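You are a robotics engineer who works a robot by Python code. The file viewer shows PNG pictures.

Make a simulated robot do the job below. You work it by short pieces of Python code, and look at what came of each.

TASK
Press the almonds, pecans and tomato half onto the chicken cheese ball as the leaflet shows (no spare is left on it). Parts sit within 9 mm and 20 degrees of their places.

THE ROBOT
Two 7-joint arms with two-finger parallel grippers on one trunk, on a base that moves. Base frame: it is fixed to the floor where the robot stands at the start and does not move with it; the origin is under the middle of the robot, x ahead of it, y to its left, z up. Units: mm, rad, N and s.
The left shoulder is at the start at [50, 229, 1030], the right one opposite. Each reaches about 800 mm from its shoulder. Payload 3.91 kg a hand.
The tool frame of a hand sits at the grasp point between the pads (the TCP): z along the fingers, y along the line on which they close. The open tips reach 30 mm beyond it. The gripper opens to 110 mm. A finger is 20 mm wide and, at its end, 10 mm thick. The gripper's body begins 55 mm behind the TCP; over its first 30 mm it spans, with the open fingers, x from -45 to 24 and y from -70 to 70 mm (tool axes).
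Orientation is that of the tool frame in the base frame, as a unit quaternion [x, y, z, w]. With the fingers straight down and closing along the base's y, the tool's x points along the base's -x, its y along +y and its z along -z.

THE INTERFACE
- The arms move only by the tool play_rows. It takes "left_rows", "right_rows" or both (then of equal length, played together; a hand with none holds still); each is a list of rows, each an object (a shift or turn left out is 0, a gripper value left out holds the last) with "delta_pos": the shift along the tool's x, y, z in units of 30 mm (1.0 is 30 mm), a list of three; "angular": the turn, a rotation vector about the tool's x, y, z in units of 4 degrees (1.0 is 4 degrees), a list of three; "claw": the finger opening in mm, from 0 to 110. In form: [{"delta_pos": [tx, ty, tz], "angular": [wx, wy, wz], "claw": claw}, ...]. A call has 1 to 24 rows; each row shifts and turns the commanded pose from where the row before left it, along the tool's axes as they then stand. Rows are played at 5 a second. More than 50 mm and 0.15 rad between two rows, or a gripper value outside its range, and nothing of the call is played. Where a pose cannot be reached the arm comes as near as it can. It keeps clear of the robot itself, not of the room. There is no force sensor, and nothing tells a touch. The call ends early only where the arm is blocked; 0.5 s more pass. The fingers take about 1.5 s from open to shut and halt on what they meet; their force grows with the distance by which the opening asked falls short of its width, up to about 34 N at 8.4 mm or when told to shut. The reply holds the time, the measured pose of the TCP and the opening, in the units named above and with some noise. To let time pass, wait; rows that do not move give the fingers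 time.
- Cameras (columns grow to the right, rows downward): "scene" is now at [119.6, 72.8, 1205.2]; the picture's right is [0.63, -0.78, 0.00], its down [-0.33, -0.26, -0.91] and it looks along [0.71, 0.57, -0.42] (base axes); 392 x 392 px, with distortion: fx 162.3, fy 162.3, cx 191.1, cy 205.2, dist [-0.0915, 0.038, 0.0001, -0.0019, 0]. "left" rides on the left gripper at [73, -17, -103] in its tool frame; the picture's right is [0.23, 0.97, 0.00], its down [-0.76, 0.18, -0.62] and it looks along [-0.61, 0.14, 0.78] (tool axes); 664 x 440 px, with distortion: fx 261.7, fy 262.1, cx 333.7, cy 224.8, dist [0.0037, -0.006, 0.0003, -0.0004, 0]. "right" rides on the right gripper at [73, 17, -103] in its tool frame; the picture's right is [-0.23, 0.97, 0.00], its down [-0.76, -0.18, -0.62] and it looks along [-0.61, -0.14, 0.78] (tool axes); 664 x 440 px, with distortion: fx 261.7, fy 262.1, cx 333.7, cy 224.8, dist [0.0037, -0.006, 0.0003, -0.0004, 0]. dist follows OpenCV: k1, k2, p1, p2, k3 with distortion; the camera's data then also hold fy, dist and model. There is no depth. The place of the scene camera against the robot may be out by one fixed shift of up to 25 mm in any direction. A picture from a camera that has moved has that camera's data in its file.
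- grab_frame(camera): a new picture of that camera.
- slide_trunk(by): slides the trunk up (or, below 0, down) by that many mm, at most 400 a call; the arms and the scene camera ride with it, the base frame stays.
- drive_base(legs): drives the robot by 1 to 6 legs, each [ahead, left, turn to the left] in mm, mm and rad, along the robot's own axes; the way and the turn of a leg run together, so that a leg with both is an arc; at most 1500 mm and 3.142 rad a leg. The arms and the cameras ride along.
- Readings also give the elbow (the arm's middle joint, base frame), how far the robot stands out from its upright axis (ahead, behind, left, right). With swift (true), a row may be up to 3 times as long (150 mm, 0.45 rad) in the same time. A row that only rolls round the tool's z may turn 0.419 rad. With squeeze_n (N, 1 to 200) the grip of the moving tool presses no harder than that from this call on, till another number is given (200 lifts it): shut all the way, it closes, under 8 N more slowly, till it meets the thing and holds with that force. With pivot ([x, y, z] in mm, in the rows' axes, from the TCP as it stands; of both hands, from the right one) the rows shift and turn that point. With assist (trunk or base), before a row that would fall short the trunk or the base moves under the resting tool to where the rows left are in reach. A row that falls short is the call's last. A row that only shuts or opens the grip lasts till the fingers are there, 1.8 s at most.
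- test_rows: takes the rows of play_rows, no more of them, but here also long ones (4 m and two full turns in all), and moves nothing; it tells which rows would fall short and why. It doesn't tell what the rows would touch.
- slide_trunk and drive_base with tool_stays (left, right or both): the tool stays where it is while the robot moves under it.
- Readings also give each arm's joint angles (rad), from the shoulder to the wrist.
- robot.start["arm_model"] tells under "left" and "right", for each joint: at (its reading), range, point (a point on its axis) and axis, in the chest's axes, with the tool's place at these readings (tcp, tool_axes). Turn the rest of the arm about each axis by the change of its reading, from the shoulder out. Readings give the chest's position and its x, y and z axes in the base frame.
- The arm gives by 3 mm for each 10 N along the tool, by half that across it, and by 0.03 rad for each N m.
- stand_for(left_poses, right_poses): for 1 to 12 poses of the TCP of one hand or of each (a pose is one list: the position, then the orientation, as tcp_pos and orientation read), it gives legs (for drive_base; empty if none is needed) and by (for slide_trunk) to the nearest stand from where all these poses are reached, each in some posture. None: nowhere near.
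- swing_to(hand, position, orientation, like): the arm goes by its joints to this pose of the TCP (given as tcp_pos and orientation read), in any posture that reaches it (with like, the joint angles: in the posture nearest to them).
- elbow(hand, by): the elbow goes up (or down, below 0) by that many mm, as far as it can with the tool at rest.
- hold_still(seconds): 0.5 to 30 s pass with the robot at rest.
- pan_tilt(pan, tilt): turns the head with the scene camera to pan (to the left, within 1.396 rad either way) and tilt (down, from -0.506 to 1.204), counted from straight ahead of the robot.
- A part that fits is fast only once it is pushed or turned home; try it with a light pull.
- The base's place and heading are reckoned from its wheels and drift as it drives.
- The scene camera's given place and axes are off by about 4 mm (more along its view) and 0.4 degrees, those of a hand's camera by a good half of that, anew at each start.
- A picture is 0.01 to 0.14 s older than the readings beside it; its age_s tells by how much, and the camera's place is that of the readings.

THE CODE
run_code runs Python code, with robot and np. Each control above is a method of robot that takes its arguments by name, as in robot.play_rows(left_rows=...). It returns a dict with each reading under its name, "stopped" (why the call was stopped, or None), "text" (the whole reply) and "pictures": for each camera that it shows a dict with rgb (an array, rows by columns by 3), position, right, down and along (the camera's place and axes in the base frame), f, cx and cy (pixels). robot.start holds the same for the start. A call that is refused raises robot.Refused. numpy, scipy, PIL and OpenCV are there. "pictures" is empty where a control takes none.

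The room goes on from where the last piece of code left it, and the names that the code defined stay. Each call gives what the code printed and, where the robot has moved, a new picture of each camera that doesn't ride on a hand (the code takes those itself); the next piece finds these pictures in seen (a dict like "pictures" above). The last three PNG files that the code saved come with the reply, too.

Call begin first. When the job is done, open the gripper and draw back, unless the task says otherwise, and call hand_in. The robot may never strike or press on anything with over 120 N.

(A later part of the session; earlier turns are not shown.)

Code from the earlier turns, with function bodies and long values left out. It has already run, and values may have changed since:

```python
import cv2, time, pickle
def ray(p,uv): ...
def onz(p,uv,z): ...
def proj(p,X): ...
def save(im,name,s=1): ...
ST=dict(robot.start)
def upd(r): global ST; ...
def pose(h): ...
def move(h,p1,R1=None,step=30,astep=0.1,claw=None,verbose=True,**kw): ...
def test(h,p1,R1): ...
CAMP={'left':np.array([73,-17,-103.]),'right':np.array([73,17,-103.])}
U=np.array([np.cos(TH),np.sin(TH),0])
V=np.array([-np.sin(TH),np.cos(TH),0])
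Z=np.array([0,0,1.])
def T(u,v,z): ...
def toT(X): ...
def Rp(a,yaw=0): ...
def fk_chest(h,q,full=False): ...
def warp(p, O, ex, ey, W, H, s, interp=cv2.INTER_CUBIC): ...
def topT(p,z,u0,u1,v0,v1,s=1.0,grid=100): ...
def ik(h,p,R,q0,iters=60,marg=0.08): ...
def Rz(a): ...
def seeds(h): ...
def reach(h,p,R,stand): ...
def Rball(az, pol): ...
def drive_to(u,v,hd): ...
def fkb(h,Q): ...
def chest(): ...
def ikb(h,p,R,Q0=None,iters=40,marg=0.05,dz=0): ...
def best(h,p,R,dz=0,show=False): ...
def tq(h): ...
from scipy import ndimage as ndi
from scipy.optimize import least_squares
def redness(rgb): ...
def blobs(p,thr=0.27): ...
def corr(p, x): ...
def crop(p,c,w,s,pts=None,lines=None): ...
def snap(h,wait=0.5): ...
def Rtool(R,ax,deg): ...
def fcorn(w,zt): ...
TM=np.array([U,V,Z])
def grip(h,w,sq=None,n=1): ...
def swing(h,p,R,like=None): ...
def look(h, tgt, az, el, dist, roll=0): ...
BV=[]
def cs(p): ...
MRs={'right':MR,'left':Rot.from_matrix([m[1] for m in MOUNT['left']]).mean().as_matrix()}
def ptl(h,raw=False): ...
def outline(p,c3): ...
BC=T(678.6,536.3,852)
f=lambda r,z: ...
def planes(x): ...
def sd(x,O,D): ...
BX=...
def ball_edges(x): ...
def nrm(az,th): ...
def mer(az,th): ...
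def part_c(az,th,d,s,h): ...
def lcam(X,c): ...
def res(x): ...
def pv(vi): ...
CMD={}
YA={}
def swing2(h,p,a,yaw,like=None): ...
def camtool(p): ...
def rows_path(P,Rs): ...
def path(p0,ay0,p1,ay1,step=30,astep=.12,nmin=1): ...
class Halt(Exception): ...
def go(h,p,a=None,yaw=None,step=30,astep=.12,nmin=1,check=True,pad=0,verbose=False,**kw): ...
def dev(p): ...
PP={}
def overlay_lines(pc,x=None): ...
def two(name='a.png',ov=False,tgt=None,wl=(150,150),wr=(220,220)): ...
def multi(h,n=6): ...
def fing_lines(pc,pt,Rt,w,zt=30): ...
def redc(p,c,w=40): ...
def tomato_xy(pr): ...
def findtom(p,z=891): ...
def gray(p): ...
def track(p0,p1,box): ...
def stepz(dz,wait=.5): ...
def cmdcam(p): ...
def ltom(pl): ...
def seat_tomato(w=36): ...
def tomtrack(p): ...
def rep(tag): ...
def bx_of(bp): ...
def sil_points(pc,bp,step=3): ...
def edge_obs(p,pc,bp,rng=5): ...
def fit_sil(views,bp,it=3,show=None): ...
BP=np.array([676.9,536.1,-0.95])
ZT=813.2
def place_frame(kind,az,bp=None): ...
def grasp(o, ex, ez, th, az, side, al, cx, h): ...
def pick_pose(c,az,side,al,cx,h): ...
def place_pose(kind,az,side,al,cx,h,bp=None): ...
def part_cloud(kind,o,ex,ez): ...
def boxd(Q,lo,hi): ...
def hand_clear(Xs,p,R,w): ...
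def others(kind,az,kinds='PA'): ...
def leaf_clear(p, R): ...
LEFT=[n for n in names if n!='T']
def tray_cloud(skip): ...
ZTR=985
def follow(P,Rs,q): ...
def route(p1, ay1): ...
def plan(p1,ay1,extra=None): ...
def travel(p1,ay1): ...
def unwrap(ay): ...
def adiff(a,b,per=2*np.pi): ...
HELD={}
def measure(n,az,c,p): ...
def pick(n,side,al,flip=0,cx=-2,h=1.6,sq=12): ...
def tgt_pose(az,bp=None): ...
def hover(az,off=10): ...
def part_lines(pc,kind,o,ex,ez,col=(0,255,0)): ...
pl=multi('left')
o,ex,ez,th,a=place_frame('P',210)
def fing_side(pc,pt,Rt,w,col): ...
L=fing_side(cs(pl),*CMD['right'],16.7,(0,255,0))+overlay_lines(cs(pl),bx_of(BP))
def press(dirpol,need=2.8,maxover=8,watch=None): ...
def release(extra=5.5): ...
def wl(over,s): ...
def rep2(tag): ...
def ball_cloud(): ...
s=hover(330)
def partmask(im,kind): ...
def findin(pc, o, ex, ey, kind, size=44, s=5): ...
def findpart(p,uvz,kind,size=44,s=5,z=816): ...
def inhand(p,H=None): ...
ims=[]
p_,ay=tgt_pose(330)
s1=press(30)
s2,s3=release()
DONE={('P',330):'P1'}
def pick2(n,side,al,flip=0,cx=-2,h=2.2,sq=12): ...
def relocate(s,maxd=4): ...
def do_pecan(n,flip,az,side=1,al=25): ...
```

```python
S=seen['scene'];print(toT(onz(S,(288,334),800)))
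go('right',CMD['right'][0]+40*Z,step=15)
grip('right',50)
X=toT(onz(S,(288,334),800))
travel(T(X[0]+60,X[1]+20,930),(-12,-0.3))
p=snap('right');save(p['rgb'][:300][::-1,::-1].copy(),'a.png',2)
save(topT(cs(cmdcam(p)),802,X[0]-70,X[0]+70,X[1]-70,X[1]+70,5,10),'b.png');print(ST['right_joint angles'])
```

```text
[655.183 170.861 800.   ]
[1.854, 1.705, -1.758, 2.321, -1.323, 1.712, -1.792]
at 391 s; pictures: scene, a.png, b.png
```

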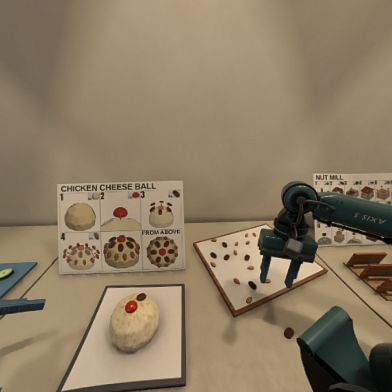

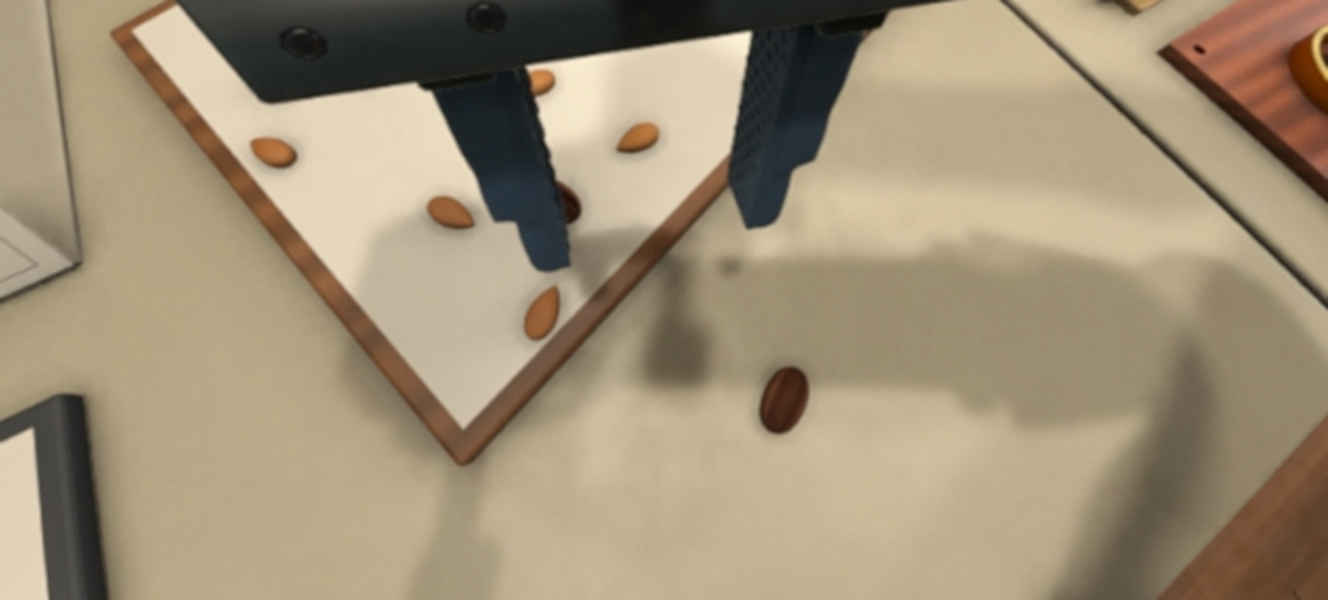

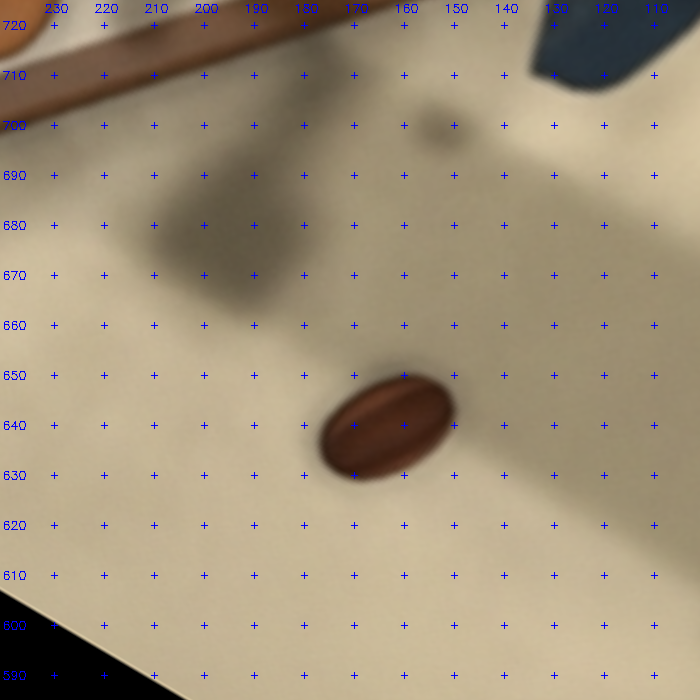

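```python
def chroma(p):
    f=cv2.GaussianBlur(p['rgb'].astype('f4'),(0,0),1.2)+6
    return (f[...,0]-f[...,1])/(f[...,0]+f[...,1]),f
class Motion:
    def __init__(s,p0,zpl,c,rad=220):
        s.pc=cs(cmdcam(p0));g,f=chroma(p0)
        hand=(f[...,2]>f[...,0]-1)|(f.sum(2)<50)&(g<.05)
        hand=ndi.binary_dilation(ndi.binary_opening(hand,iterations=2),iterations=9)
        yy,xx=np.mgrid[:440,:664];hand|=yy>300-(xx-150)*.14-14
        gy,gx=np.gradient(g);m=(np.hypot(gx,gy)>.012)&~hand;m[:6]=0;m[:,:6]=0;m[:,-6:]=0
        uv=np.c_[xx[m],yy[m]].astype(float);X=onz(s.pc,uv,zpl);t=toT(X)
        k=(np.linalg.norm(t[:,:2]-c,axis=1)<rad)&(t[:,1]<385)&(t[:,1]>-85)&(t[:,0]>530)&(t[:,0]<1095)
        s.X=X[k][::2];s.g0=g[m][k][::2];s.uv=uv[k][::2];s.last=np.zeros(3)
    def __call__(s,p1,guess):
        g,_=chroma(p1)
        def res(t):
            uv=proj(s.pc,s.X-t);return ndi.map_coordinates(g,uv[:,::-1].T,order=1,mode='nearest')-s.g0
        r=least_squares(res,np.array(guess,float)+[.011,.013,.012],loss='soft_l1',f_scale=.01,diff_step=None,jac=lambda t:np.stack([(res(t+e*.15)-res(t-e*.15))/.3 for e in np.eye(3)],1))
        return r.x
def touch_height(p,c,zs,want=1.0,lim=-4.5):
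    # p: grasp pose with the lowest fingertip edge on the assumed surface zs
    go('right',p+3.0*Z,step=3,check=False);s0=snap('right');M=Motion(s0,zs+2,c);hs=[3.0];zz=[0.];t=np.zeros(3)
    while True:
        h=hs[-1]-1.3;go('right',p+h*Z,check=False);t=M(snap('right'),t-[0,0,.8]);hs.append(h);zz.append(t[2])
        if len(zz)>2 and zz[-3]-zz[-1]<1.3 and zz[-2]-zz[-1]<.35: break
        if h<lim: go('right',p+10*Z,check=False);raise Halt(f'no touch {hs} {zz}')
    zc=zz[-1];h=3.0+zc+want;tr=[]
    for i in range(6):
        go('right',p+h*Z,check=False);s=snap('right');t=M(s,t+[0,0,.5 if i==0 else 0]);e=t[2]-zc;tr.append((round(h,1),round(e,2)))
        if abs(e-want)<=.35: break
        h+=want-e
        if abs(want-e)<.9: go('right',p+(h+2)*Z,check=False)
    print('  touch: n',len(M.X),'z',np.round(zz,2),'surface at',round(zs+3+zc,1),'lift',tr)
    return s,e,p+h*Z
r=findpart(cmdcam(p),(640,163),'P',z=805);print(r['c'],np.degrees(r['az']),r['L'],r['W']);PP['P4']=r;pA=p;cA=cs(cmdcam(p))
ZT0=ZT;ZT=802
for dz in(0,90,170):
  print(dz,[(f,al,round(float(best('right',pick_pose(r['c'],r['az']+f*np.pi,1,al,-2,1)[0],Rp(*pick_pose(r['c'],r['az']+f*np.pi,1,al,-2,1)[1]),dz)[1]),2)) for f in(0,1) for al in(0,15,25)])
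  print('  places',[(az,al,round(float(best('right',place_pose('P',az,1,al,-2,1)[0],Rp(*place_pose('P',az,1,al,-2,1)[1]),dz)[1]),2)) for az in(30,90,150,210,270) for al in(0,15)])
ZT=ZT0
```

```text
[640.006 164.059] 117.42341225863618 27.11954127720334 17.097721229870057
0 [(0, 0, 0.0), (0, 15, 0.0), (0, 25, 0.12), (1, 0, 0.0), (1, 15, 0.0), (1, 25, 0.0)]
  places [(30, 0, 0.43), (30, 15, 0.51), (90, 0, 0.19), (90, 15, 0.37), (150, 0, 0.22), (150, 15, 0.39), (210, 0, 0.0), (210, 15, 0.16), (270, 0, 0.07), (270, 15, 0.18)]
90 [(0, 0, 0.0), (0, 15, 0.16), (0, 25, 0.27), (1, 0, 0.05), (1, 15, 0.0), (1, 25, 0.0)]
  places [(30, 0, 0.45), (30, 15, 0.59), (90, 0, 0.18), (90, 15, 0.38), (150, 0, 0.21), (150, 15, 0.38), (210, 0, 0.16), (210, 15, 0.23), (270, 0, 0.18), (270, 15, 0.25)]
170 [(0, 0, 0.25), (0, 15, 0.36), (0, 25, 0.48), (1, 0, 0.27), (1, 15, 0.16), (1, 25, 0.15)]
  places [(30, 0, 0.43), (30, 15, 0.58), (90, 0, 0.17), (90, 15, 0.37), (150, 0, 0.21), (150, 15, 0.4), (210, 0, 0.19), (210, 15, 0.37), (270, 0, 0.32), (270, 15, 0.39)]
at 391 s; pictures: none, as the robot has not moved
```

```python
p_,R=look('left',BC,118,8,480);print(toT(p_),test('left',p_,R));move('left',p_,R)
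upd(robot.slide_trunk(by=165));print(ST['chest position'],tq('right'),tq('left'),ST['trunk travel left (down, up)'])
pt,Rt=pose('right');swing2('right',CMD['right'][0]+150*Z,*YA['right'],ST['right_joint angles'])
print(dev(snap('right')))
def pick3(n,side,al,flip=0,cx=-2,h=1.0,sq=7,zs=None,lim=-4.5):
    zs=ZT if zs is None else zs;dzs=(zs-ZT)*Z
    k=n[0];c=PP[n]['c'];az=PP[n]['az']+flip
    def meas(s,c,az):
        r=findpart(cmdcam(s),c,k,z=zs+3)
        if r is None: raise Halt('part not seen')
        return r,r['c'],az+adiff(r['az'],az,np.pi)
    p,ay=pick_pose(c,az,side,al,cx,0);p=p+dzs
    grip('right',42,sq=sq)
    travel(p+28*Z,ay)
    s1=snap('right');r,c2,az2=meas(s1,c,az)
    print(n,'hover: moved',(c2-c).round(1),round(np.degrees(az2-az),1),'L,W',round(r['L'],1),round(r['W'],1),'skew',round(r['skew'],2),'tip ok',np.cos(r['az']-az)>0)
    if np.linalg.norm(c2-c)>5 or abs(az2-az)>.3 or not((170<r['area']<290) if k=='A' else (290<r['area']<470)): save(s1['rgb'],'a.png',2);save(r['im'],'b.png');raise Halt('part looks different')
    c,az=(c2,az2) if side>0 else ((c+c2)/2,az2)
    p,ay=pick_pose(c,az,side,al,cx,0);p=p+dzs;ay=unwrap(ay)
    grip('right',29 if k=='P' else 25)
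    go('right',p+8*Z,*ay,step=12)
    ex=np.array([np.cos(az),np.sin(az)]);ey=np.array([-ex[1],ex[0]])
    s2=snap('right');r2,c3,az3=meas(s2,c,az);e=c3-c
    print('  low: along, across',round(e@ex,1),round(e@ey,1),'turn',round(np.degrees(az3-az),1))
    if side>0 and np.linalg.norm(e)<3 and abs(r2['L']-r['L'])<2.5: c=c+ex*(e@ex)+ey*(e@ey)*.5;p=pick_pose(c,az,side,al,cx,0)[0]+dzs
    s2,hh,p=touch_height(p,c,zs,h,lim)
    w=grip('right',0,sq=sq);s3=snap('right')
    go('right',p+6*Z,step=3,check=False);go('right',p+30*Z,step=15);s4=snap('right')
    HELD.clear();HELD.update(n=n,k=k,side=side,al=al,cx=cx,h=hh,w=ST['right_opening'],pic=s4)
    if n in LEFT: LEFT.remove(n)
    r=inhand(s4)
    im=np.hstack([crop(q,(337,190),(80,80),4)[::-1,::-1] for q in (s2,s3,s4)]+[cv2.resize(r['im'],(320,320)) if r else np.zeros((320,320,3),np.uint8)]);save(im,'a.png')
    if r is None: raise Halt('nothing in hand')
    print('  shut',w,HELD['w'],'in hand',r['c'].round(1),'turn',round(r['turn'],1),'L,W',round(r['L'],1),round(r['W'],1),'tip',round(np.degrees(r['az'])))
    lo,hi=(15.5,19) if k=='P' else (10.5,15)
    if not(lo<HELD['w']<hi) or abs(r['c'][0])>4 or abs(r['turn'])>9: raise Halt('grasp looks wrong')
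    if side>0: HELD['cx']=cx-r['c'][0]
    return im
def creep(t=6):
    a=multi('right',3);w0=ST['right_opening'];upd(robot.hold_still(seconds=t));b=multi('right',3)
    print('  creep over',t,'s: opening',w0,ST['right_opening'],'part shift px',track(a,b,(328,160,346,220)).round(2))
LEFT.append('P4')
im=pick3('P4',1,15,0,cx=-3.5,zs=802,lim=-8)
creep(10)
```

```text
[520.847 849.942 945.329] every row is in reach
left at [252.7, 962.0, 947.2] err (array([ 0.5, -2.4,  1.9]), 0.03) open 109.9 t 392.4
STOPPED: the arm was blocked (the scanner: something stands in the trunk's way); the commanded pose is now the measured one
[208.6, 499.9, 1222.5] [ 716.5  191.6 1053.7] [ 521.2  848.8 1069.6] [-444.0, 59.0]
right swung to [ 716.3  191.2 1080.2] err (array([0.9, 0.7, 0.2]), 0.35) [1.951, 1.696, -1.765, 2.314, -1.267, 1.78, -1.768] t 396.8
(array([-1.06,  0.83, -0.5 ]), array([-0.12,  0.18, -0.03]))
Traceback (most recent call last):
  File "code79", line 44, in <module>
    im=pick3('P4',1,15,0,cx=-3.5,zs=802,lim=-8)
  File "code79", line 15, in pick3
    travel(p+28*Z,ay)
    ~~~~~~^^^^^^^^^^^
  File "code66", line 34, in travel
    m,W,lc,q=plan(p1,ay1)
             ~~~~^^^^^^^^
  File "code66", line 31, in plan
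    if not res_: raise Halt('no route')
                 ^^^^^^^^^^^^^^^^^^^^^^
Halt: no route
at 398 s; pictures: scene
```

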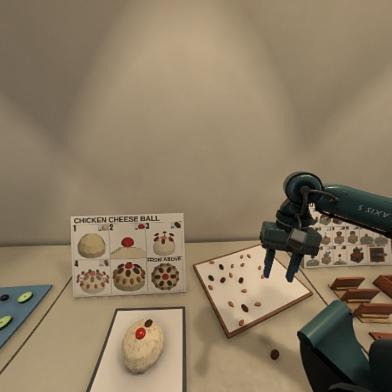

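```python
go('right',T(716,191,930),step=30)
upd(robot.slide_trunk(by=-20));print(ST['chest position'])
swing2('right',T(705,175,890),-15,-1.09,ST['right_joint angles'])
ZTR_=ZTR;ZTR=870
try: im=pick3('P4',1,15,0,cx=-3.5,zs=802,lim=-8)
finally: ZTR=ZTR_
creep(10);print(ST['chest position'],ST['right_joint angles'])
```

```text
[208.1, 500.3, 1205.1]
right swung to [704.9 175.9 890.5] err (array([-0.3,  0.8,  0.5]), 0.3) [1.477, 1.792, -2.023, 2.253, -1.642, 1.04, -1.241] t 402.2
P4 hover: moved [ 0.4 -0.1] -1.3 L,W 27.7 16.6 skew 0.01 tip ok True
  low: along, across 1.0 -0.2 turn -0.0
  touch: n 2289 z [ 0.   -1.16 -3.42 -4.57 -5.58 -5.65] surface at 799.3 lift [(np.float64(-1.7), np.float64(0.14)), (np.float64(-0.8), np.float64(1.7)), (np.float64(-1.5), np.float64(0.7))]
  shut 17.2 17.2 in hand [0.  0.6] turn -1.4 L,W 27.9 16.5 tip 179
  creep over 10 s: opening 17.2 17.2 part shift px [0.04 0.1 ]
[207.3, 499.6, 1207.8] [1.316, 1.895, -2.11, 2.368, -1.84, 0.867, -1.18]
at 431 s; pictures: scene, a.png
```

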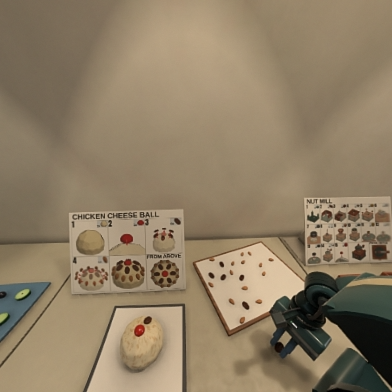

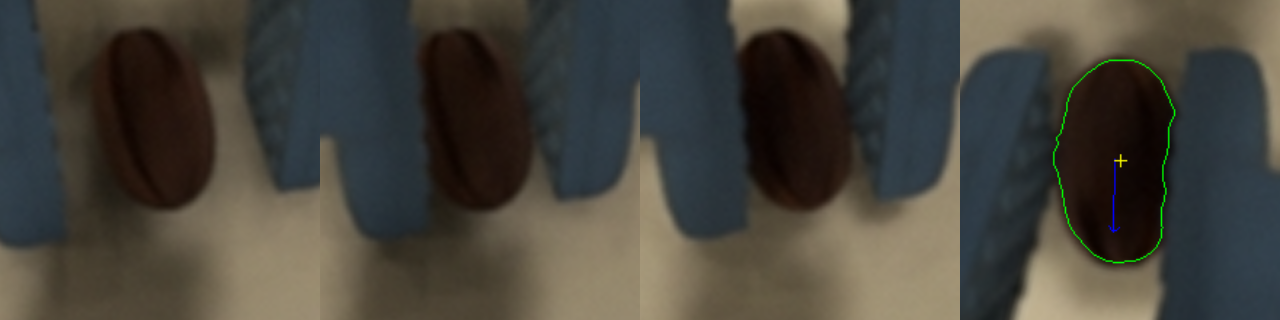

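```python
def put(az,dirpol,im=None,maxd=4):
    s=hover(az)
    if ST['right_opening']<HELD['w']-1.2: raise Halt('slipped')
    relocate(s,maxd)
    r=inhand(s)
    if r: print('  in hand at hover',r['c'].round(1),round(r['turn'],1))
    s1=press(dirpol);s2,s3=release();DONE[(HELD['k'],az)]=HELD['n']
    row=np.hstack([crop(q,(337,180),(107,133),3)[:399,:320][::-1,::-1] for q in (s,s1,s2,s3)])
    save(row if im is None else np.vstack([im,row]),'a.png');return s3
go('right',T(720,290,900),step=25);print(ST['right_opening'])
s3=put(210,22,im)
```

```text
17.2
hover 210 dev [-0.06 -0.26  0.4 ] open 17.2 q [1.496, 0.29, -1.957, 2.279, -2.225, 1.45, -1.134]
  ball [676.5 534.7] ([66], np.float64(0.4), np.float64(-0.13)) shift [-1.3 -0.8]
  in hand at hover [-4.   0.9] -2.2
  press [(0, np.float64(-0.3)), (1.5, np.float64(1.0)), (3.0, np.float64(2.5)), (4.5, np.float64(3.6))] final lag 3.6 base [ 0.4 -0.3] open 17.2
at 449 s; pictures: scene, a.png
```

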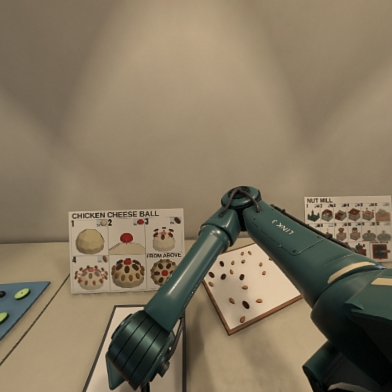

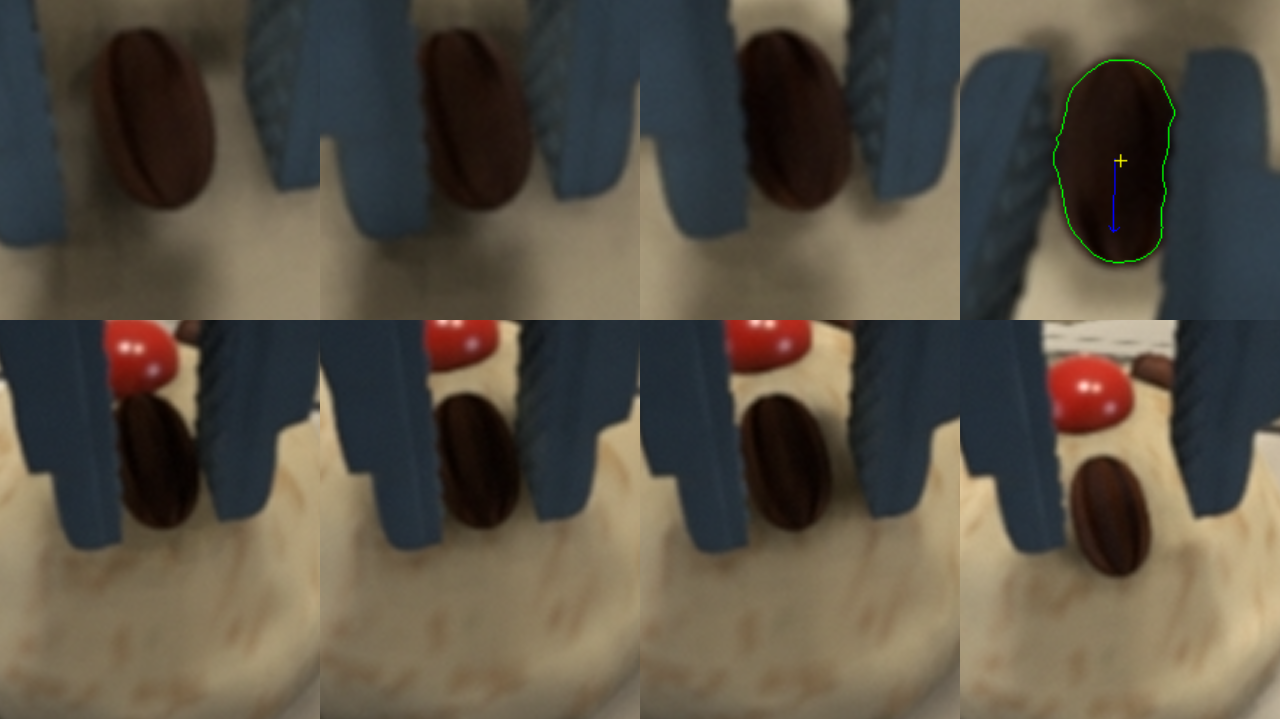

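```python
im=pick3('P3',1,15,0,cx=-3.5,h=.9);s3=put(270,22,im)
```

```text
P3 hover: moved [-0.8  1.3] -1.5 L,W 27.8 17.2 skew 0.01 tip ok False
  low: along, across -0.6 1.1 turn -0.3
  touch: n 4875 z [ 0.   -1.24 -1.9  -1.91] surface at 814.3 lift [(np.float64(2.0), np.float64(1.03))]
  shut 16.8 16.6 in hand [0.7 0.6] turn -3.2 L,W 27.8 16.5 tip 177
hover 270 dev [-0.06  1.19  0.35] open 16.6 q [1.368, 0.747, -1.794, 2.267, -2.079, 1.08, -2.672]
  ball [677.1 536.4] ([78], np.float64(0.49), np.float64(-0.03)) shift [0.5 1.6]
  in hand at hover [-3.3  0.7] -2.3
  press [(0, np.float64(0.8)), (1.5, np.float64(2.1)), (3.0, np.float64(5.0))] final lag 5.0 base [-1.  -1.3] open 17.0
at 485 s; pictures: scene, a.png
```

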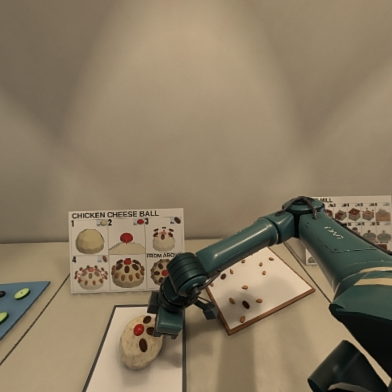

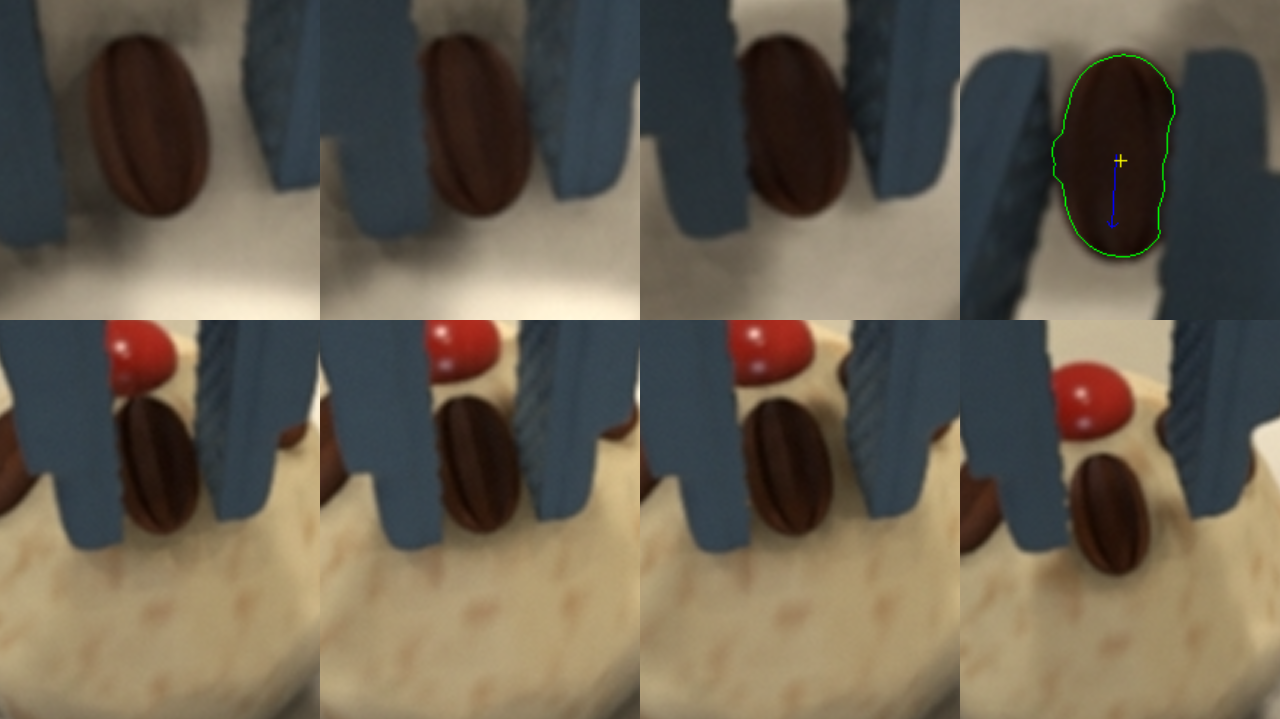

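```python
ZT=813.7
im=pick3('P2',1,15,np.pi,cx=-3.5,h=.9);s3=put(30,22,im)
```

```text
P2 hover: moved [-0.6  0.9] -2.6 L,W 27.8 16.5 skew 0.0 tip ok False
  low: along, across -1.3 -0.1 turn 0.1
  touch: n 6290 z [ 0.   -1.02 -2.69 -3.47 -3.49] surface at 813.2 lift [(np.float64(0.4), np.float64(1.03))]
  shut 17.1 16.7 in hand [0.5 0.8] turn -2.3 L,W 27.7 16.5 tip 178
hover 30 dev [-0.45  0.12 -0.55] open 16.7 q [1.408, 0.227, -1.696, 1.429, -1.396, 1.545, 1.082]
  ball [677.9 536.4] ([100], np.float64(0.44), np.float64(-0.17)) shift [0.8 0. ]
  in hand at hover [-2.9  0.5] -1.4
  press [(0, np.float64(0.7)), (1.5, np.float64(2.2)), (3.0, np.float64(3.2))] final lag 3.2 base [-1.5  0.4] open 17.3
at 524 s; pictures: scene, a.png
```

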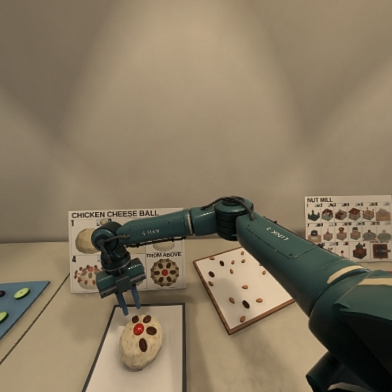

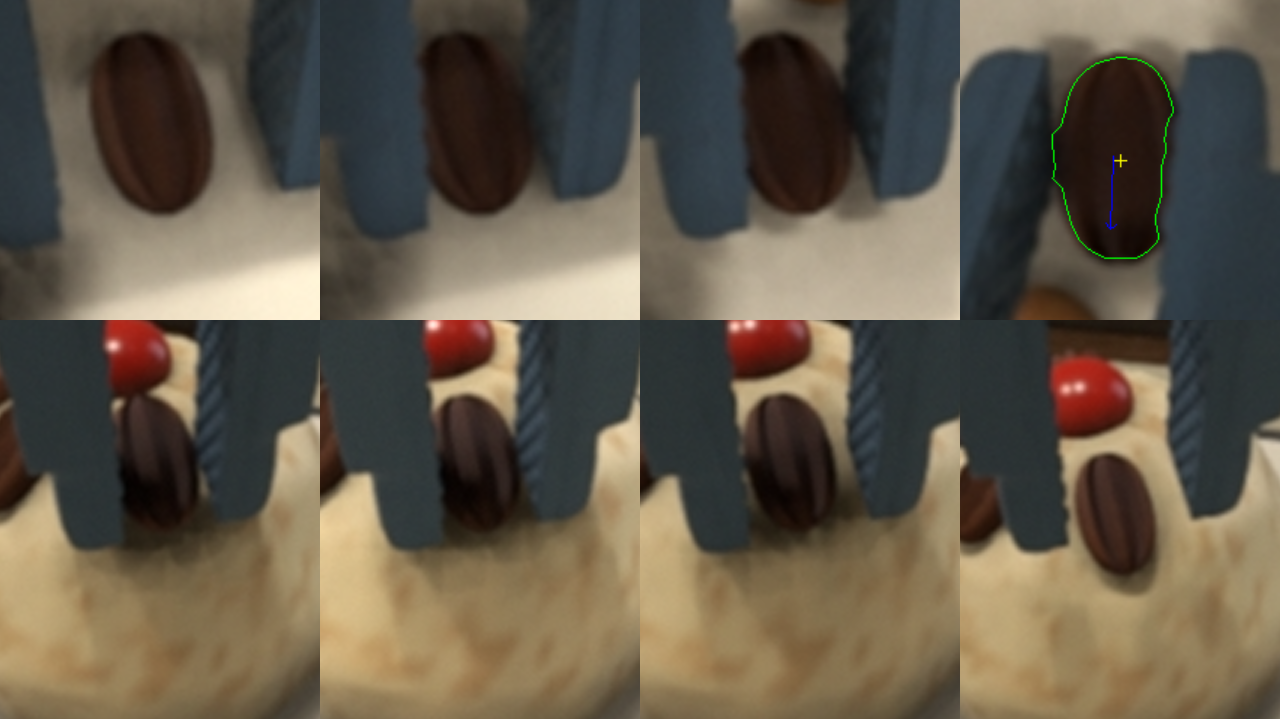

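```python
im=pick3('P5',1,15,np.pi,cx=-3.5,h=.9);s3=put(90,22,im)
```

```text
P5 hover: moved [ 0.7 -0.8] -1.0 L,W 27.5 17.6 skew 0.01 tip ok True
  low: along, across -0.1 0.2 turn 0.3
  touch: n 4808 z [ 0.   -1.11 -2.59 -3.   -3.  ] surface at 813.7 lift [(np.float64(0.9), np.float64(0.03)), (np.float64(1.8), np.float64(1.71)), (np.float64(1.0), np.float64(0.84))]
  shut 17.2 16.4 in hand [1.2 0.5] turn -2.0 L,W 27.9 16.0 tip 178
hover 90 dev [0.53 0.41 2.18] open 16.4 q [1.454, -0.023, -1.801, 1.44, -1.55, 1.655, 0.325]
  ball [677.6 536.9] ([82], np.float64(0.43), np.float64(-0.34)) shift [-0.3  0.5]
  in hand at hover [-3.2  0.6] -2.1
  press [(0, np.float64(-0.2)), (1.5, np.float64(1.2)), (3.0, np.float64(2.6)), (4.5, np.float64(3.7))] final lag 4.0 base [1.3 0.2] open 16.9
at 565 s; pictures: scene, a.png
```

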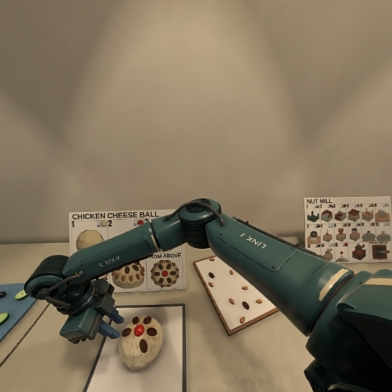

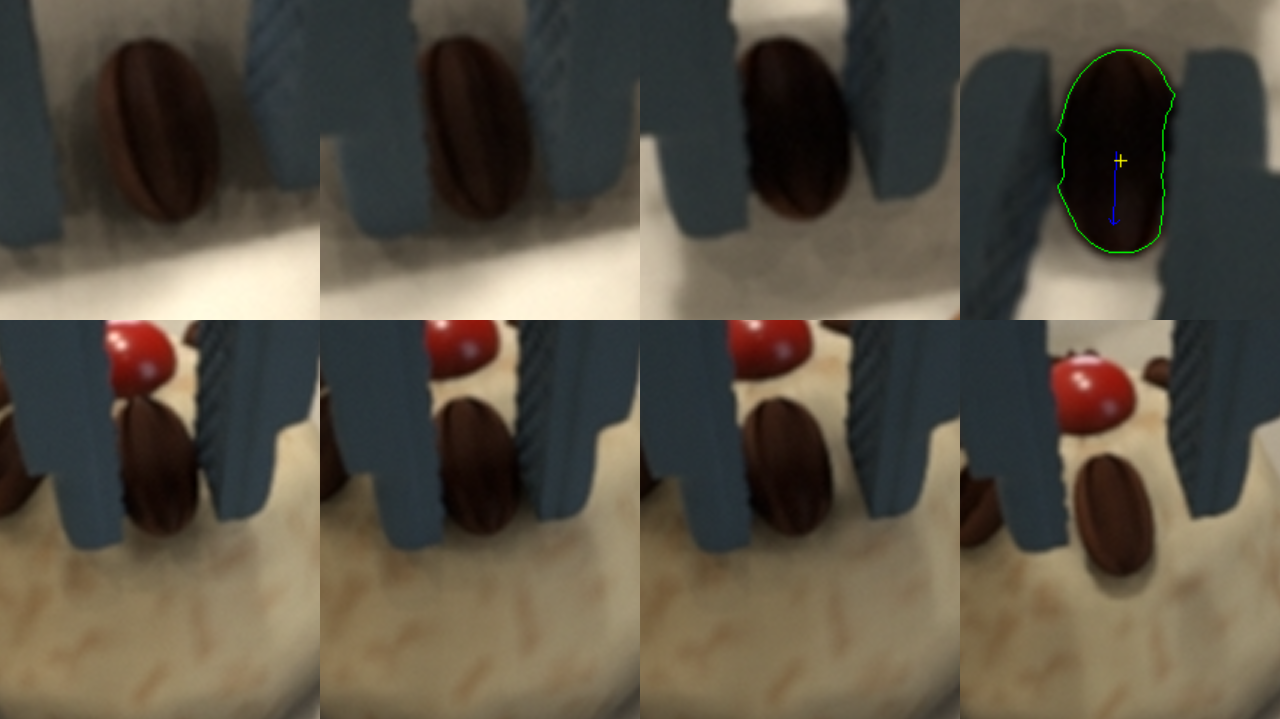

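```python
im=pick3('P0',1,15,0,cx=-3.5,h=.9);s3=put(150,22,im)
def survey(yaw=None,name='b.png'):
    y_=YA['right'][1] if yaw is None else yaw
    go('right',CMD['right'][0]+25*Z,step=20);grip('right',90)
    R=Rp(-15,y_);travel(T(BP[0],BP[1],1085)-R@CAMP['right'],(-15,y_))
    p=multi('right',3) if upd(robot.hold_still(seconds=.5)) else None;pc=cs(cmdcam(p))
    r=fit_sil([(p,pc)],BP);print('ball',r);BP[:2]=r[0][:2]
    tx=findtom2(pc);print('tomato off centre',(tx-BP[:2]).round(1));offs=[]
    for (k,az) in sorted(DONE):
        if k!='P': continue
        o,ex,ez,th,a=place_frame(k,az);ey=np.cross(ez,ex);r=findin(pc,o+3.5*ez,ex,ey,k,size=38)
        print(k,az,'down-slope, sideways',r['c'].round(1),'turn',round(np.degrees(adiff(r['az'],0,np.pi)),1),round(r['L'],1));offs.append(r['c'][1])
    print('ring turned by about',round(np.degrees(np.mean(offs)/33.4),1))
    L=[]
    for (k,az) in DONE: L+=part_lines(pc,k,*place_frame(k,az)[:3])
    save(np.hstack([crop(p,proj(pc,T(BP[0],BP[1],860)),(190,190),3.4,None,l)[::-1,::-1] for l in (None,L)]),name);return p
def findtom2(pc):
    im=warp(pc,T(BP[0]+22,BP[1]+22,889),-V,-U,44,44,5).astype(float)+2
    m=ndi.binary_fill_holes(ndi.binary_opening((im[...,0]-im[...,1])/(im[...,0]+im[...,1])>.36,iterations=4));lab,n=ndi.label(m);yy,xx=np.nonzero(lab==lab[110,110])
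    return np.array([BP[0]+22-(yy.mean()+.5)/5,BP[1]+22-(xx.mean()+.5)/5])
TOP1=survey()
```

```text
P0 hover: moved [ 1.9 -2. ] 0.1 L,W 27.6 17.9 skew 0.04 tip ok True
  low: along, across -0.4 -0.5 turn 0.9
  touch: n 3868 z [ 0.   -1.52 -2.85 -2.92 -2.93] surface at 813.8 lift [(np.float64(1.0), np.float64(0.15)), (np.float64(1.7), np.float64(1.31)), (np.float64(1.3), np.float64(1.41)), (np.float64(0.8), np.float64(0.93))]
  shut 17.1 16.7 in hand [1.3 0.8] turn -3.2 L,W 28.3 15.6 tip 177
hover 150 dev [-0.02 -0.86  0.68] open 17.0 q [1.47, -0.007, -1.869, 1.847, -1.855, 1.639, -0.297]
  ball [677.8 536.1] ([48], np.float64(0.31), np.float64(0.05)) shift [ 0.3 -0.8]
  in hand at hover [-3.7  0.6] -3.0
  press [(0, np.float64(2.1)), (1.5, np.float64(3.5)), (3.0, np.float64(3.5))] final lag 3.5 base [0.  0.6] open 17.0
ball (array([676.35 , 535.388,  -0.95 ]), [115], np.float64(0.33), np.float64(0.08))
tomato off centre [-0.5 -0.8]
P 30 down-slope, sideways [-1.4  0.5] turn 0.6 31.0
P 90 down-slope, sideways [-0.5 -0.2] turn 1.3 31.5
P 150 down-slope, sideways [-0.8 -0.2] turn 0.6 30.8
P 210 down-slope, sideways [ 1.3 -0.3] turn 0.3 30.0
P 270 down-slope, sideways [-1.3 -0.8] turn -1.0 30.0
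P 330 down-slope, sideways [-2.4 -0. ] turn 1.4 30.2
ring turned by about -0.3
at 612 s; pictures: scene, a.png, b.png
```

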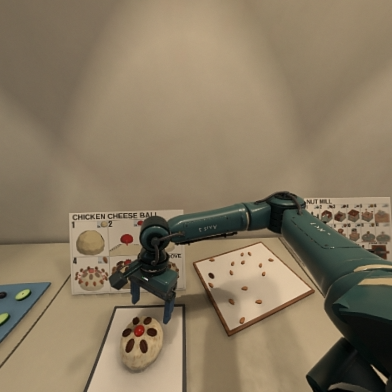

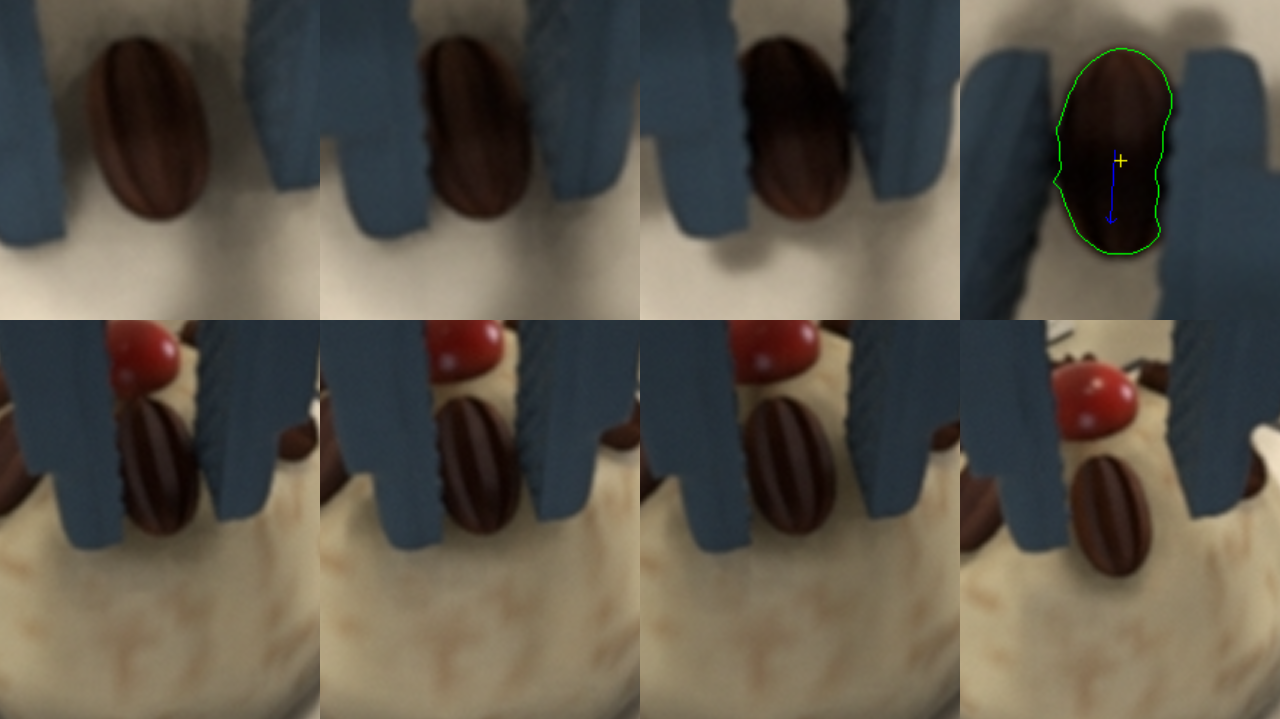

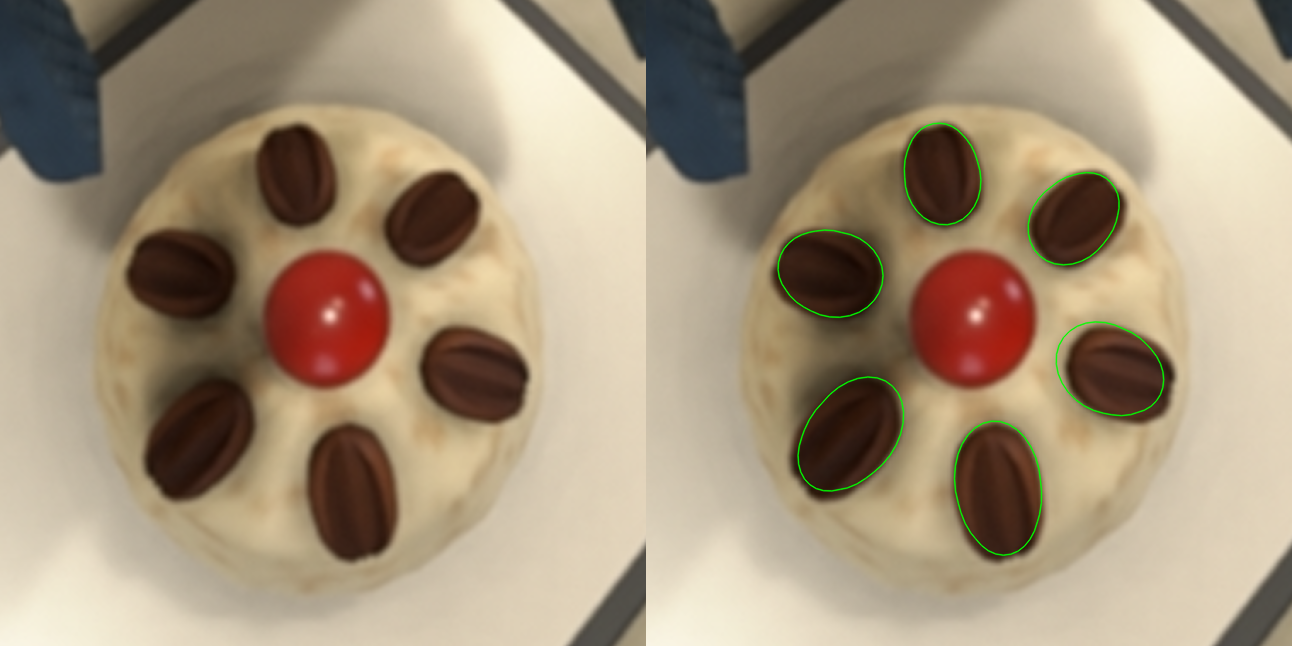

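```python
def unroll(pc,bp,pol=(44,66)):
    N,D=planes(bx_of(bp));a=np.radians(np.arange(0,360,.5));t=np.radians(np.arange(pol[0],pol[1],.5))
    d=np.stack([np.outer(np.sin(t),np.cos(a)),np.outer(np.sin(t),np.sin(a)),np.outer(np.cos(t),np.ones_like(a))],-1)
    dn=d@N.T;r=np.where(dn>1e-6,D/np.maximum(dn,1e-6),1e9).min(-1)
    X=(d*r[...,None]+[bp[0],bp[1],835]).reshape(-1,3)@TM;uv=proj(pc,X).reshape(len(t),len(a),2).astype('f4')
    return cv2.remap(pc['rgb'],uv[...,0],uv[...,1],cv2.INTER_CUBIC)
u0=unroll(cs(BV[0]),BX[:3],(20,75));u1=unroll(cs(cmdcam(TOP1)),BP,(20,75))
def speck(u):
    f=u.astype('f4')+4;g=(f[...,0]-f[...,1])/(f[...,0]+f[...,1]);m=~ndi.binary_dilation(g>.13,iterations=7)
    g=np.minimum(g,.13);return (cv2.GaussianBlur(g,(0,0),1.5)-cv2.GaussianBlur(g,(0,0),7))*m
g0,g1=speck(u0),speck(u1);sh=np.arange(-16,17);cc=[(np.roll(g0,s,1)*g1).sum() for s in sh];print('ball turned by',sh[np.argmax(cc)]*.5,np.round(cc/np.max(cc),2))
save(np.vstack([u0,u1]),'a.png',1.8)
print(ST['chest position'])
for n in LEFT:
    if n[0]!='A': continue
    s_=''
    for side,al in((1,35),(1,42),(1,48),(-1,38)):
        p,ay=pick_pose(PP[n]['c'],PP[n]['az'],side,al,-2,1);R=Rp(*ay)
        s_+=f' | {side:+d}/{al}: {best("right",p,R)[1]:.2f} L{leaf_clear(p,R):.0f} n{hand_clear(tray_cloud(n),p,R,25):.0f}'
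    print(n,s_)
for az in range(15,360,30):
    s_=''
    for side,al in((1,35),(1,42),(1,48),(-1,38)):
        p,ay=place_pose('A',az,side,al,-2,1);R=Rp(*ay);s_+=f' {side:+d}/{al}: {best("right",p,R)[1]:.2f} ({leaf_clear(p,R):.0f})'
    print(az,s_)
```

```text
ball turned by 0.0 [-0.08 -0.07 -0.05 -0.01  0.03  0.1   0.18  0.27  0.37  0.48  0.6   0.71  0.82  0.9   0.97  1.    1.    0.96  0.9   0.81  0.7   0.58  0.45  0.34  0.24  0.15
  0.09  0.04  0.02  0.01  0.01  0.02  0.03]
[206.7, 499.7, 1209.7]
A0  | +1/35: 0.10 L133 n29 | +1/42: 0.05 L128 n29 | +1/48: 0.05 L124 n30 | -1/38: 0.29 L156 n29
A1  | +1/35: 0.35 L52 n41 | +1/42: 0.29 L30 n34 | +1/48: 0.23 L14 n25 | -1/38: 0.46 L42 n41
A2  | +1/35: 0.70 L253 n30 | +1/42: 0.79 L270 n32 | +1/48: 0.79 L284 n33 | -1/38: 0.74 L268 n31
A3  | +1/35: 0.87 L202 n27 | +1/42: 0.95 L219 n26 | +1/48: 1.03 L234 n25 | -1/38: 0.90 L222 n26
A4  | +1/35: 0.34 L96 n10 | +1/42: 0.27 L113 n11 | +1/48: 0.29 L127 n13 | -1/38: 0.28 L113 n10
A5  | +1/35: 0.17 L134 n22 | +1/42: 0.00 L136 n25 | +1/48: 0.00 L136 n27 | -1/38: 0.07 L113 n23
A6  | +1/35: 0.35 L195 n14 | +1/42: 0.24 L190 n16 | +1/48: 0.15 L186 n18 | -1/38: 0.30 L179 n15
A7  | +1/35: 0.37 L202 n19 | +1/42: 0.21 L197 n16 | +1/48: 0.10 L194 n14 | -1/38: 0.29 L188 n18
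A8  | +1/35: 0.45 L85 n13 | +1/42: 0.34 L81 n15 | +1/48: 0.26 L79 n17 | -1/38: 0.38 L76 n14
A9  | +1/35: 0.57 L105 n16 | +1/42: 0.50 L90 n18 | +1/48: 0.44 L78 n16 | -1/38: 0.54 L85 n17
A10  | +1/35: 0.51 L138 n7 | +1/42: 0.37 L129 n9 | +1/48: 0.26 L121 n11 | -1/38: 0.44 L126 n8
A11  | +1/35: 0.00 L199 n4 | +1/42: 0.00 L198 n4 | +1/48: 0.00 L197 n4 | -1/38: 0.00 L209 n4
A12  | +1/35: 0.57 L205 n34 | +1/42: 0.49 L184 n30 | +1/48: 0.52 L167 n25 | -1/38: 0.57 L195 n32
A13  | +1/35: 1.12 L88 n43 | +1/42: 1.09 L107 n33 | +1/48: 1.03 L123 n24 | -1/38: 1.11 L121 n47
15  +1/35: 0.57 (-0) +1/42: 0.62 (16) +1/48: 0.66 (31) -1/38: 0.55 (56)
45  +1/35: 0.32 (35) +1/42: 0.41 (50) +1/48: 0.48 (63) -1/38: 0.35 (60)
75  +1/35: 0.17 (107) +1/42: 0.28 (117) +1/48: 0.36 (126) -1/38: 0.18 (101)
105  +1/35: 0.14 (174) +1/42: 0.23 (172) +1/48: 0.31 (170) -1/38: 0.00 (167)
135  +1/35: 0.16 (219) +1/42: 0.25 (212) +1/48: 0.32 (206) -1/38: 0.06 (241)
165  +1/35: 0.23 (264) +1/42: 0.31 (254) +1/48: 0.39 (245) -1/38: 0.23 (266)
195  +1/35: 0.33 (267) +1/42: 0.33 (258) +1/48: 0.35 (249) -1/38: 0.33 (259)
225  +1/35: 0.10 (223) +1/42: 0.16 (216) +1/48: 0.19 (210) -1/38: 0.14 (239)
255  +1/35: 0.14 (178) +1/42: 0.17 (175) +1/48: 0.20 (173) -1/38: 0.15 (177)
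285  +1/35: 0.37 (143) +1/42: 0.34 (146) +1/48: 0.30 (149) -1/38: 0.37 (106)
315  +1/35: 0.70 (64) +1/42: 0.66 (77) +1/48: 0.63 (89) -1/38: 0.68 (63)
345  +1/35: 0.77 (9) +1/42: 0.78 (26) +1/48: 0.78 (41) -1/38: 0.76 (55)
at 612 s; pictures: a.png
```

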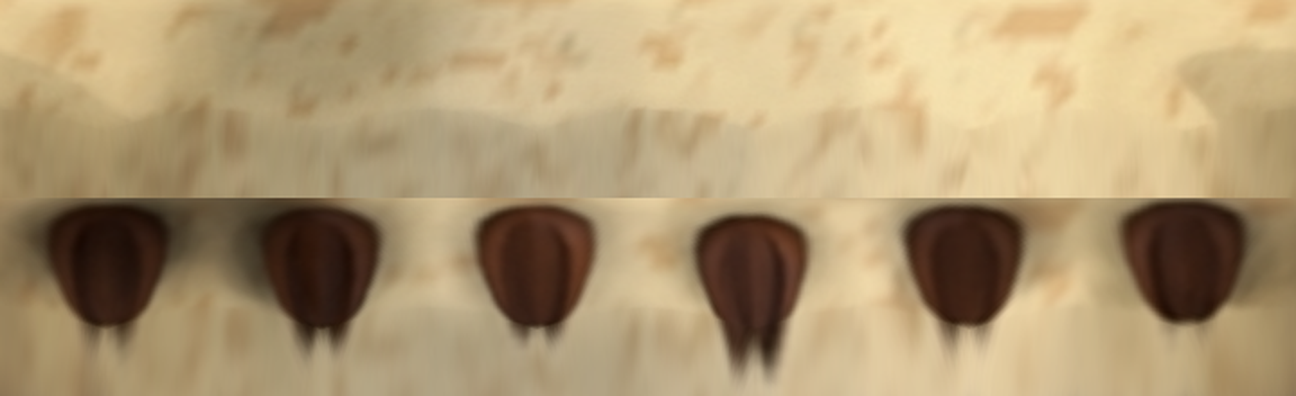

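```python
p_,R=look('left',BC,108,10,340);t=test('left',p_,R);print(toT(p_),t)
im=pick3('A6',1,35,0,cx=-2.5,h=.9,sq=6)
creep(15)
if 'every' in t: move('left',p_,R)
```

```text
[621.385 738.145 933.211] every row is in reach
A6 hover: moved [ 1.  -0.7] 1.8 L,W 21.8 12.1 skew 0.13 tip ok True
  low: along, across -0.7 0.7 turn 0.8
  touch: n 4671 z [ 0.   -1.   -2.51 -3.51 -3.41] surface at 813.3 lift [(np.float64(0.5), np.float64(-0.11)), (np.float64(1.5), np.float64(1.3)), (np.float64(1.1), np.float64(1.31)), (np.float64(0.7), np.float64(0.75))]
  shut 11.9 11.9 in hand [0.9 0.9] turn -5.6 L,W 22.4 9.6 tip -6
  creep over 15 s: opening 11.9 11.9 part shift px [0.01 0.01]
left at [381.2, 884.2, 933.3] err (array([ 0.4, -2.3,  0.1]), 0.34) open 109.9 t 658.2
at 658 s; pictures: scene, a.png
```

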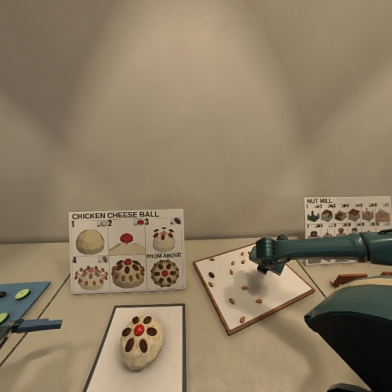

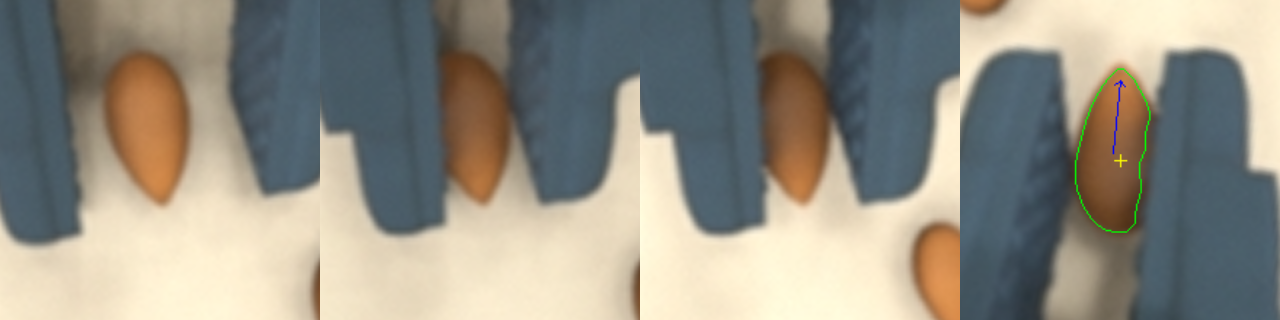

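```python
def hit_ball(pc,uv,infl):
    N,D=planes(bx_of(BP));N=N@TM;c=T(BP[0],BP[1],835);d=ray(pc,uv);a=(D+infl)-(pc['position']-c)@N.T;b=d@N.T
    t=a/np.where(np.abs(b)<1e-9,1e-9,b);tin=np.where(b<0,t,-1e9).max(1);tout=np.where(b>0,t,1e9).min(1)
    return pc['position']+d*tin[:,None],tin<tout
class BallMotion(Motion):
    def __init__(s,p0):
        s.pc=cs(cmdcam(p0));g,f=chroma(p0)
        hand=(f[...,2]>f[...,0]-1)
        hand=ndi.binary_dilation(ndi.binary_opening(hand,iterations=2),iterations=10)
        yy,xx=np.mgrid[:440,:664];hand|=yy>300-(xx-150)*.14-14
        hand|=(np.abs(xx-337)<22)&(yy>158)&(yy<222)
        gy,gx=np.gradient(g);m=(np.hypot(gx,gy)>.0035)&~hand;m[:6]=0
        uv=np.c_[xx[m],yy[m]].astype(float);X1,k1=hit_ball(s.pc,uv,4.);X0,k0=hit_ball(s.pc,uv,0.)
        gm=ndi.maximum_filter(g,7)[m];part=gm>.16
        X=np.where(part[:,None],X1,X0);k=np.where(part,k1,k0)
        s.X=X[k];s.g0=g[m][k];s.uv=uv[k]
s=hover(195);r=fit_sil([(s,cs(cmdcam(s)))],BP,show='b.png');print(r,BP)
pl=multi('left');o,ex,ez,th,a=place_frame('A',195)
L=part_lines(cs(pl),'A',o+10*ez,ex,ez)+overlay_lines(cs(pl),bx_of(BP))
save(np.hstack([crop(pl,proj(cs(pl),o+10*ez),(64,64),10,None,l)[::-1,::-1] for l in (None,L)]),'a.png')
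M=BallMotion(s);print(len(M.X));save(crop(s,(337,165),(260,260),3,[(M.uv[::6],(0,255,0))])[::-1,::-1].copy(),'c.png')
```

```text
Traceback (most recent call last):
  File "code88", line 18, in <module>
    s=hover(195);r=fit_sil([(s,cs(cmdcam(s)))],BP,show='b.png');print(r,BP)
  File "code67", line 5, in hover
    travel(p+off*ez+25*Z,ay);go('right',p+off*ez,step=12)
    ~~~~~~^^^^^^^^^^^^^^^^^^
  File "code66", line 38, in travel
    go('right',w,a[0],a[1],step=35 if i<len(W)-1 else 25,astep=.13)
    ~~^^^^^^^^^^^^^^^^^^^^^^^^^^^^^^^^^^^^^^^^^^^^^^^^^^^^^^^^^^^^^
  File "code46", line 26, in go
    if 'every row' not in t: raise Halt(t)
                             ^^^^^^^^^^^^^
Halt: right hand would fall short: row 16 (row 16: the arm would meet the robot's body; short by 10.0 mm and 0.087 rad; the last pose is in reach with the trunk moved by 50.0 mm; with assist the robot looks for a place from which the rows are in reach)
at 663 s; pictures: scene
```

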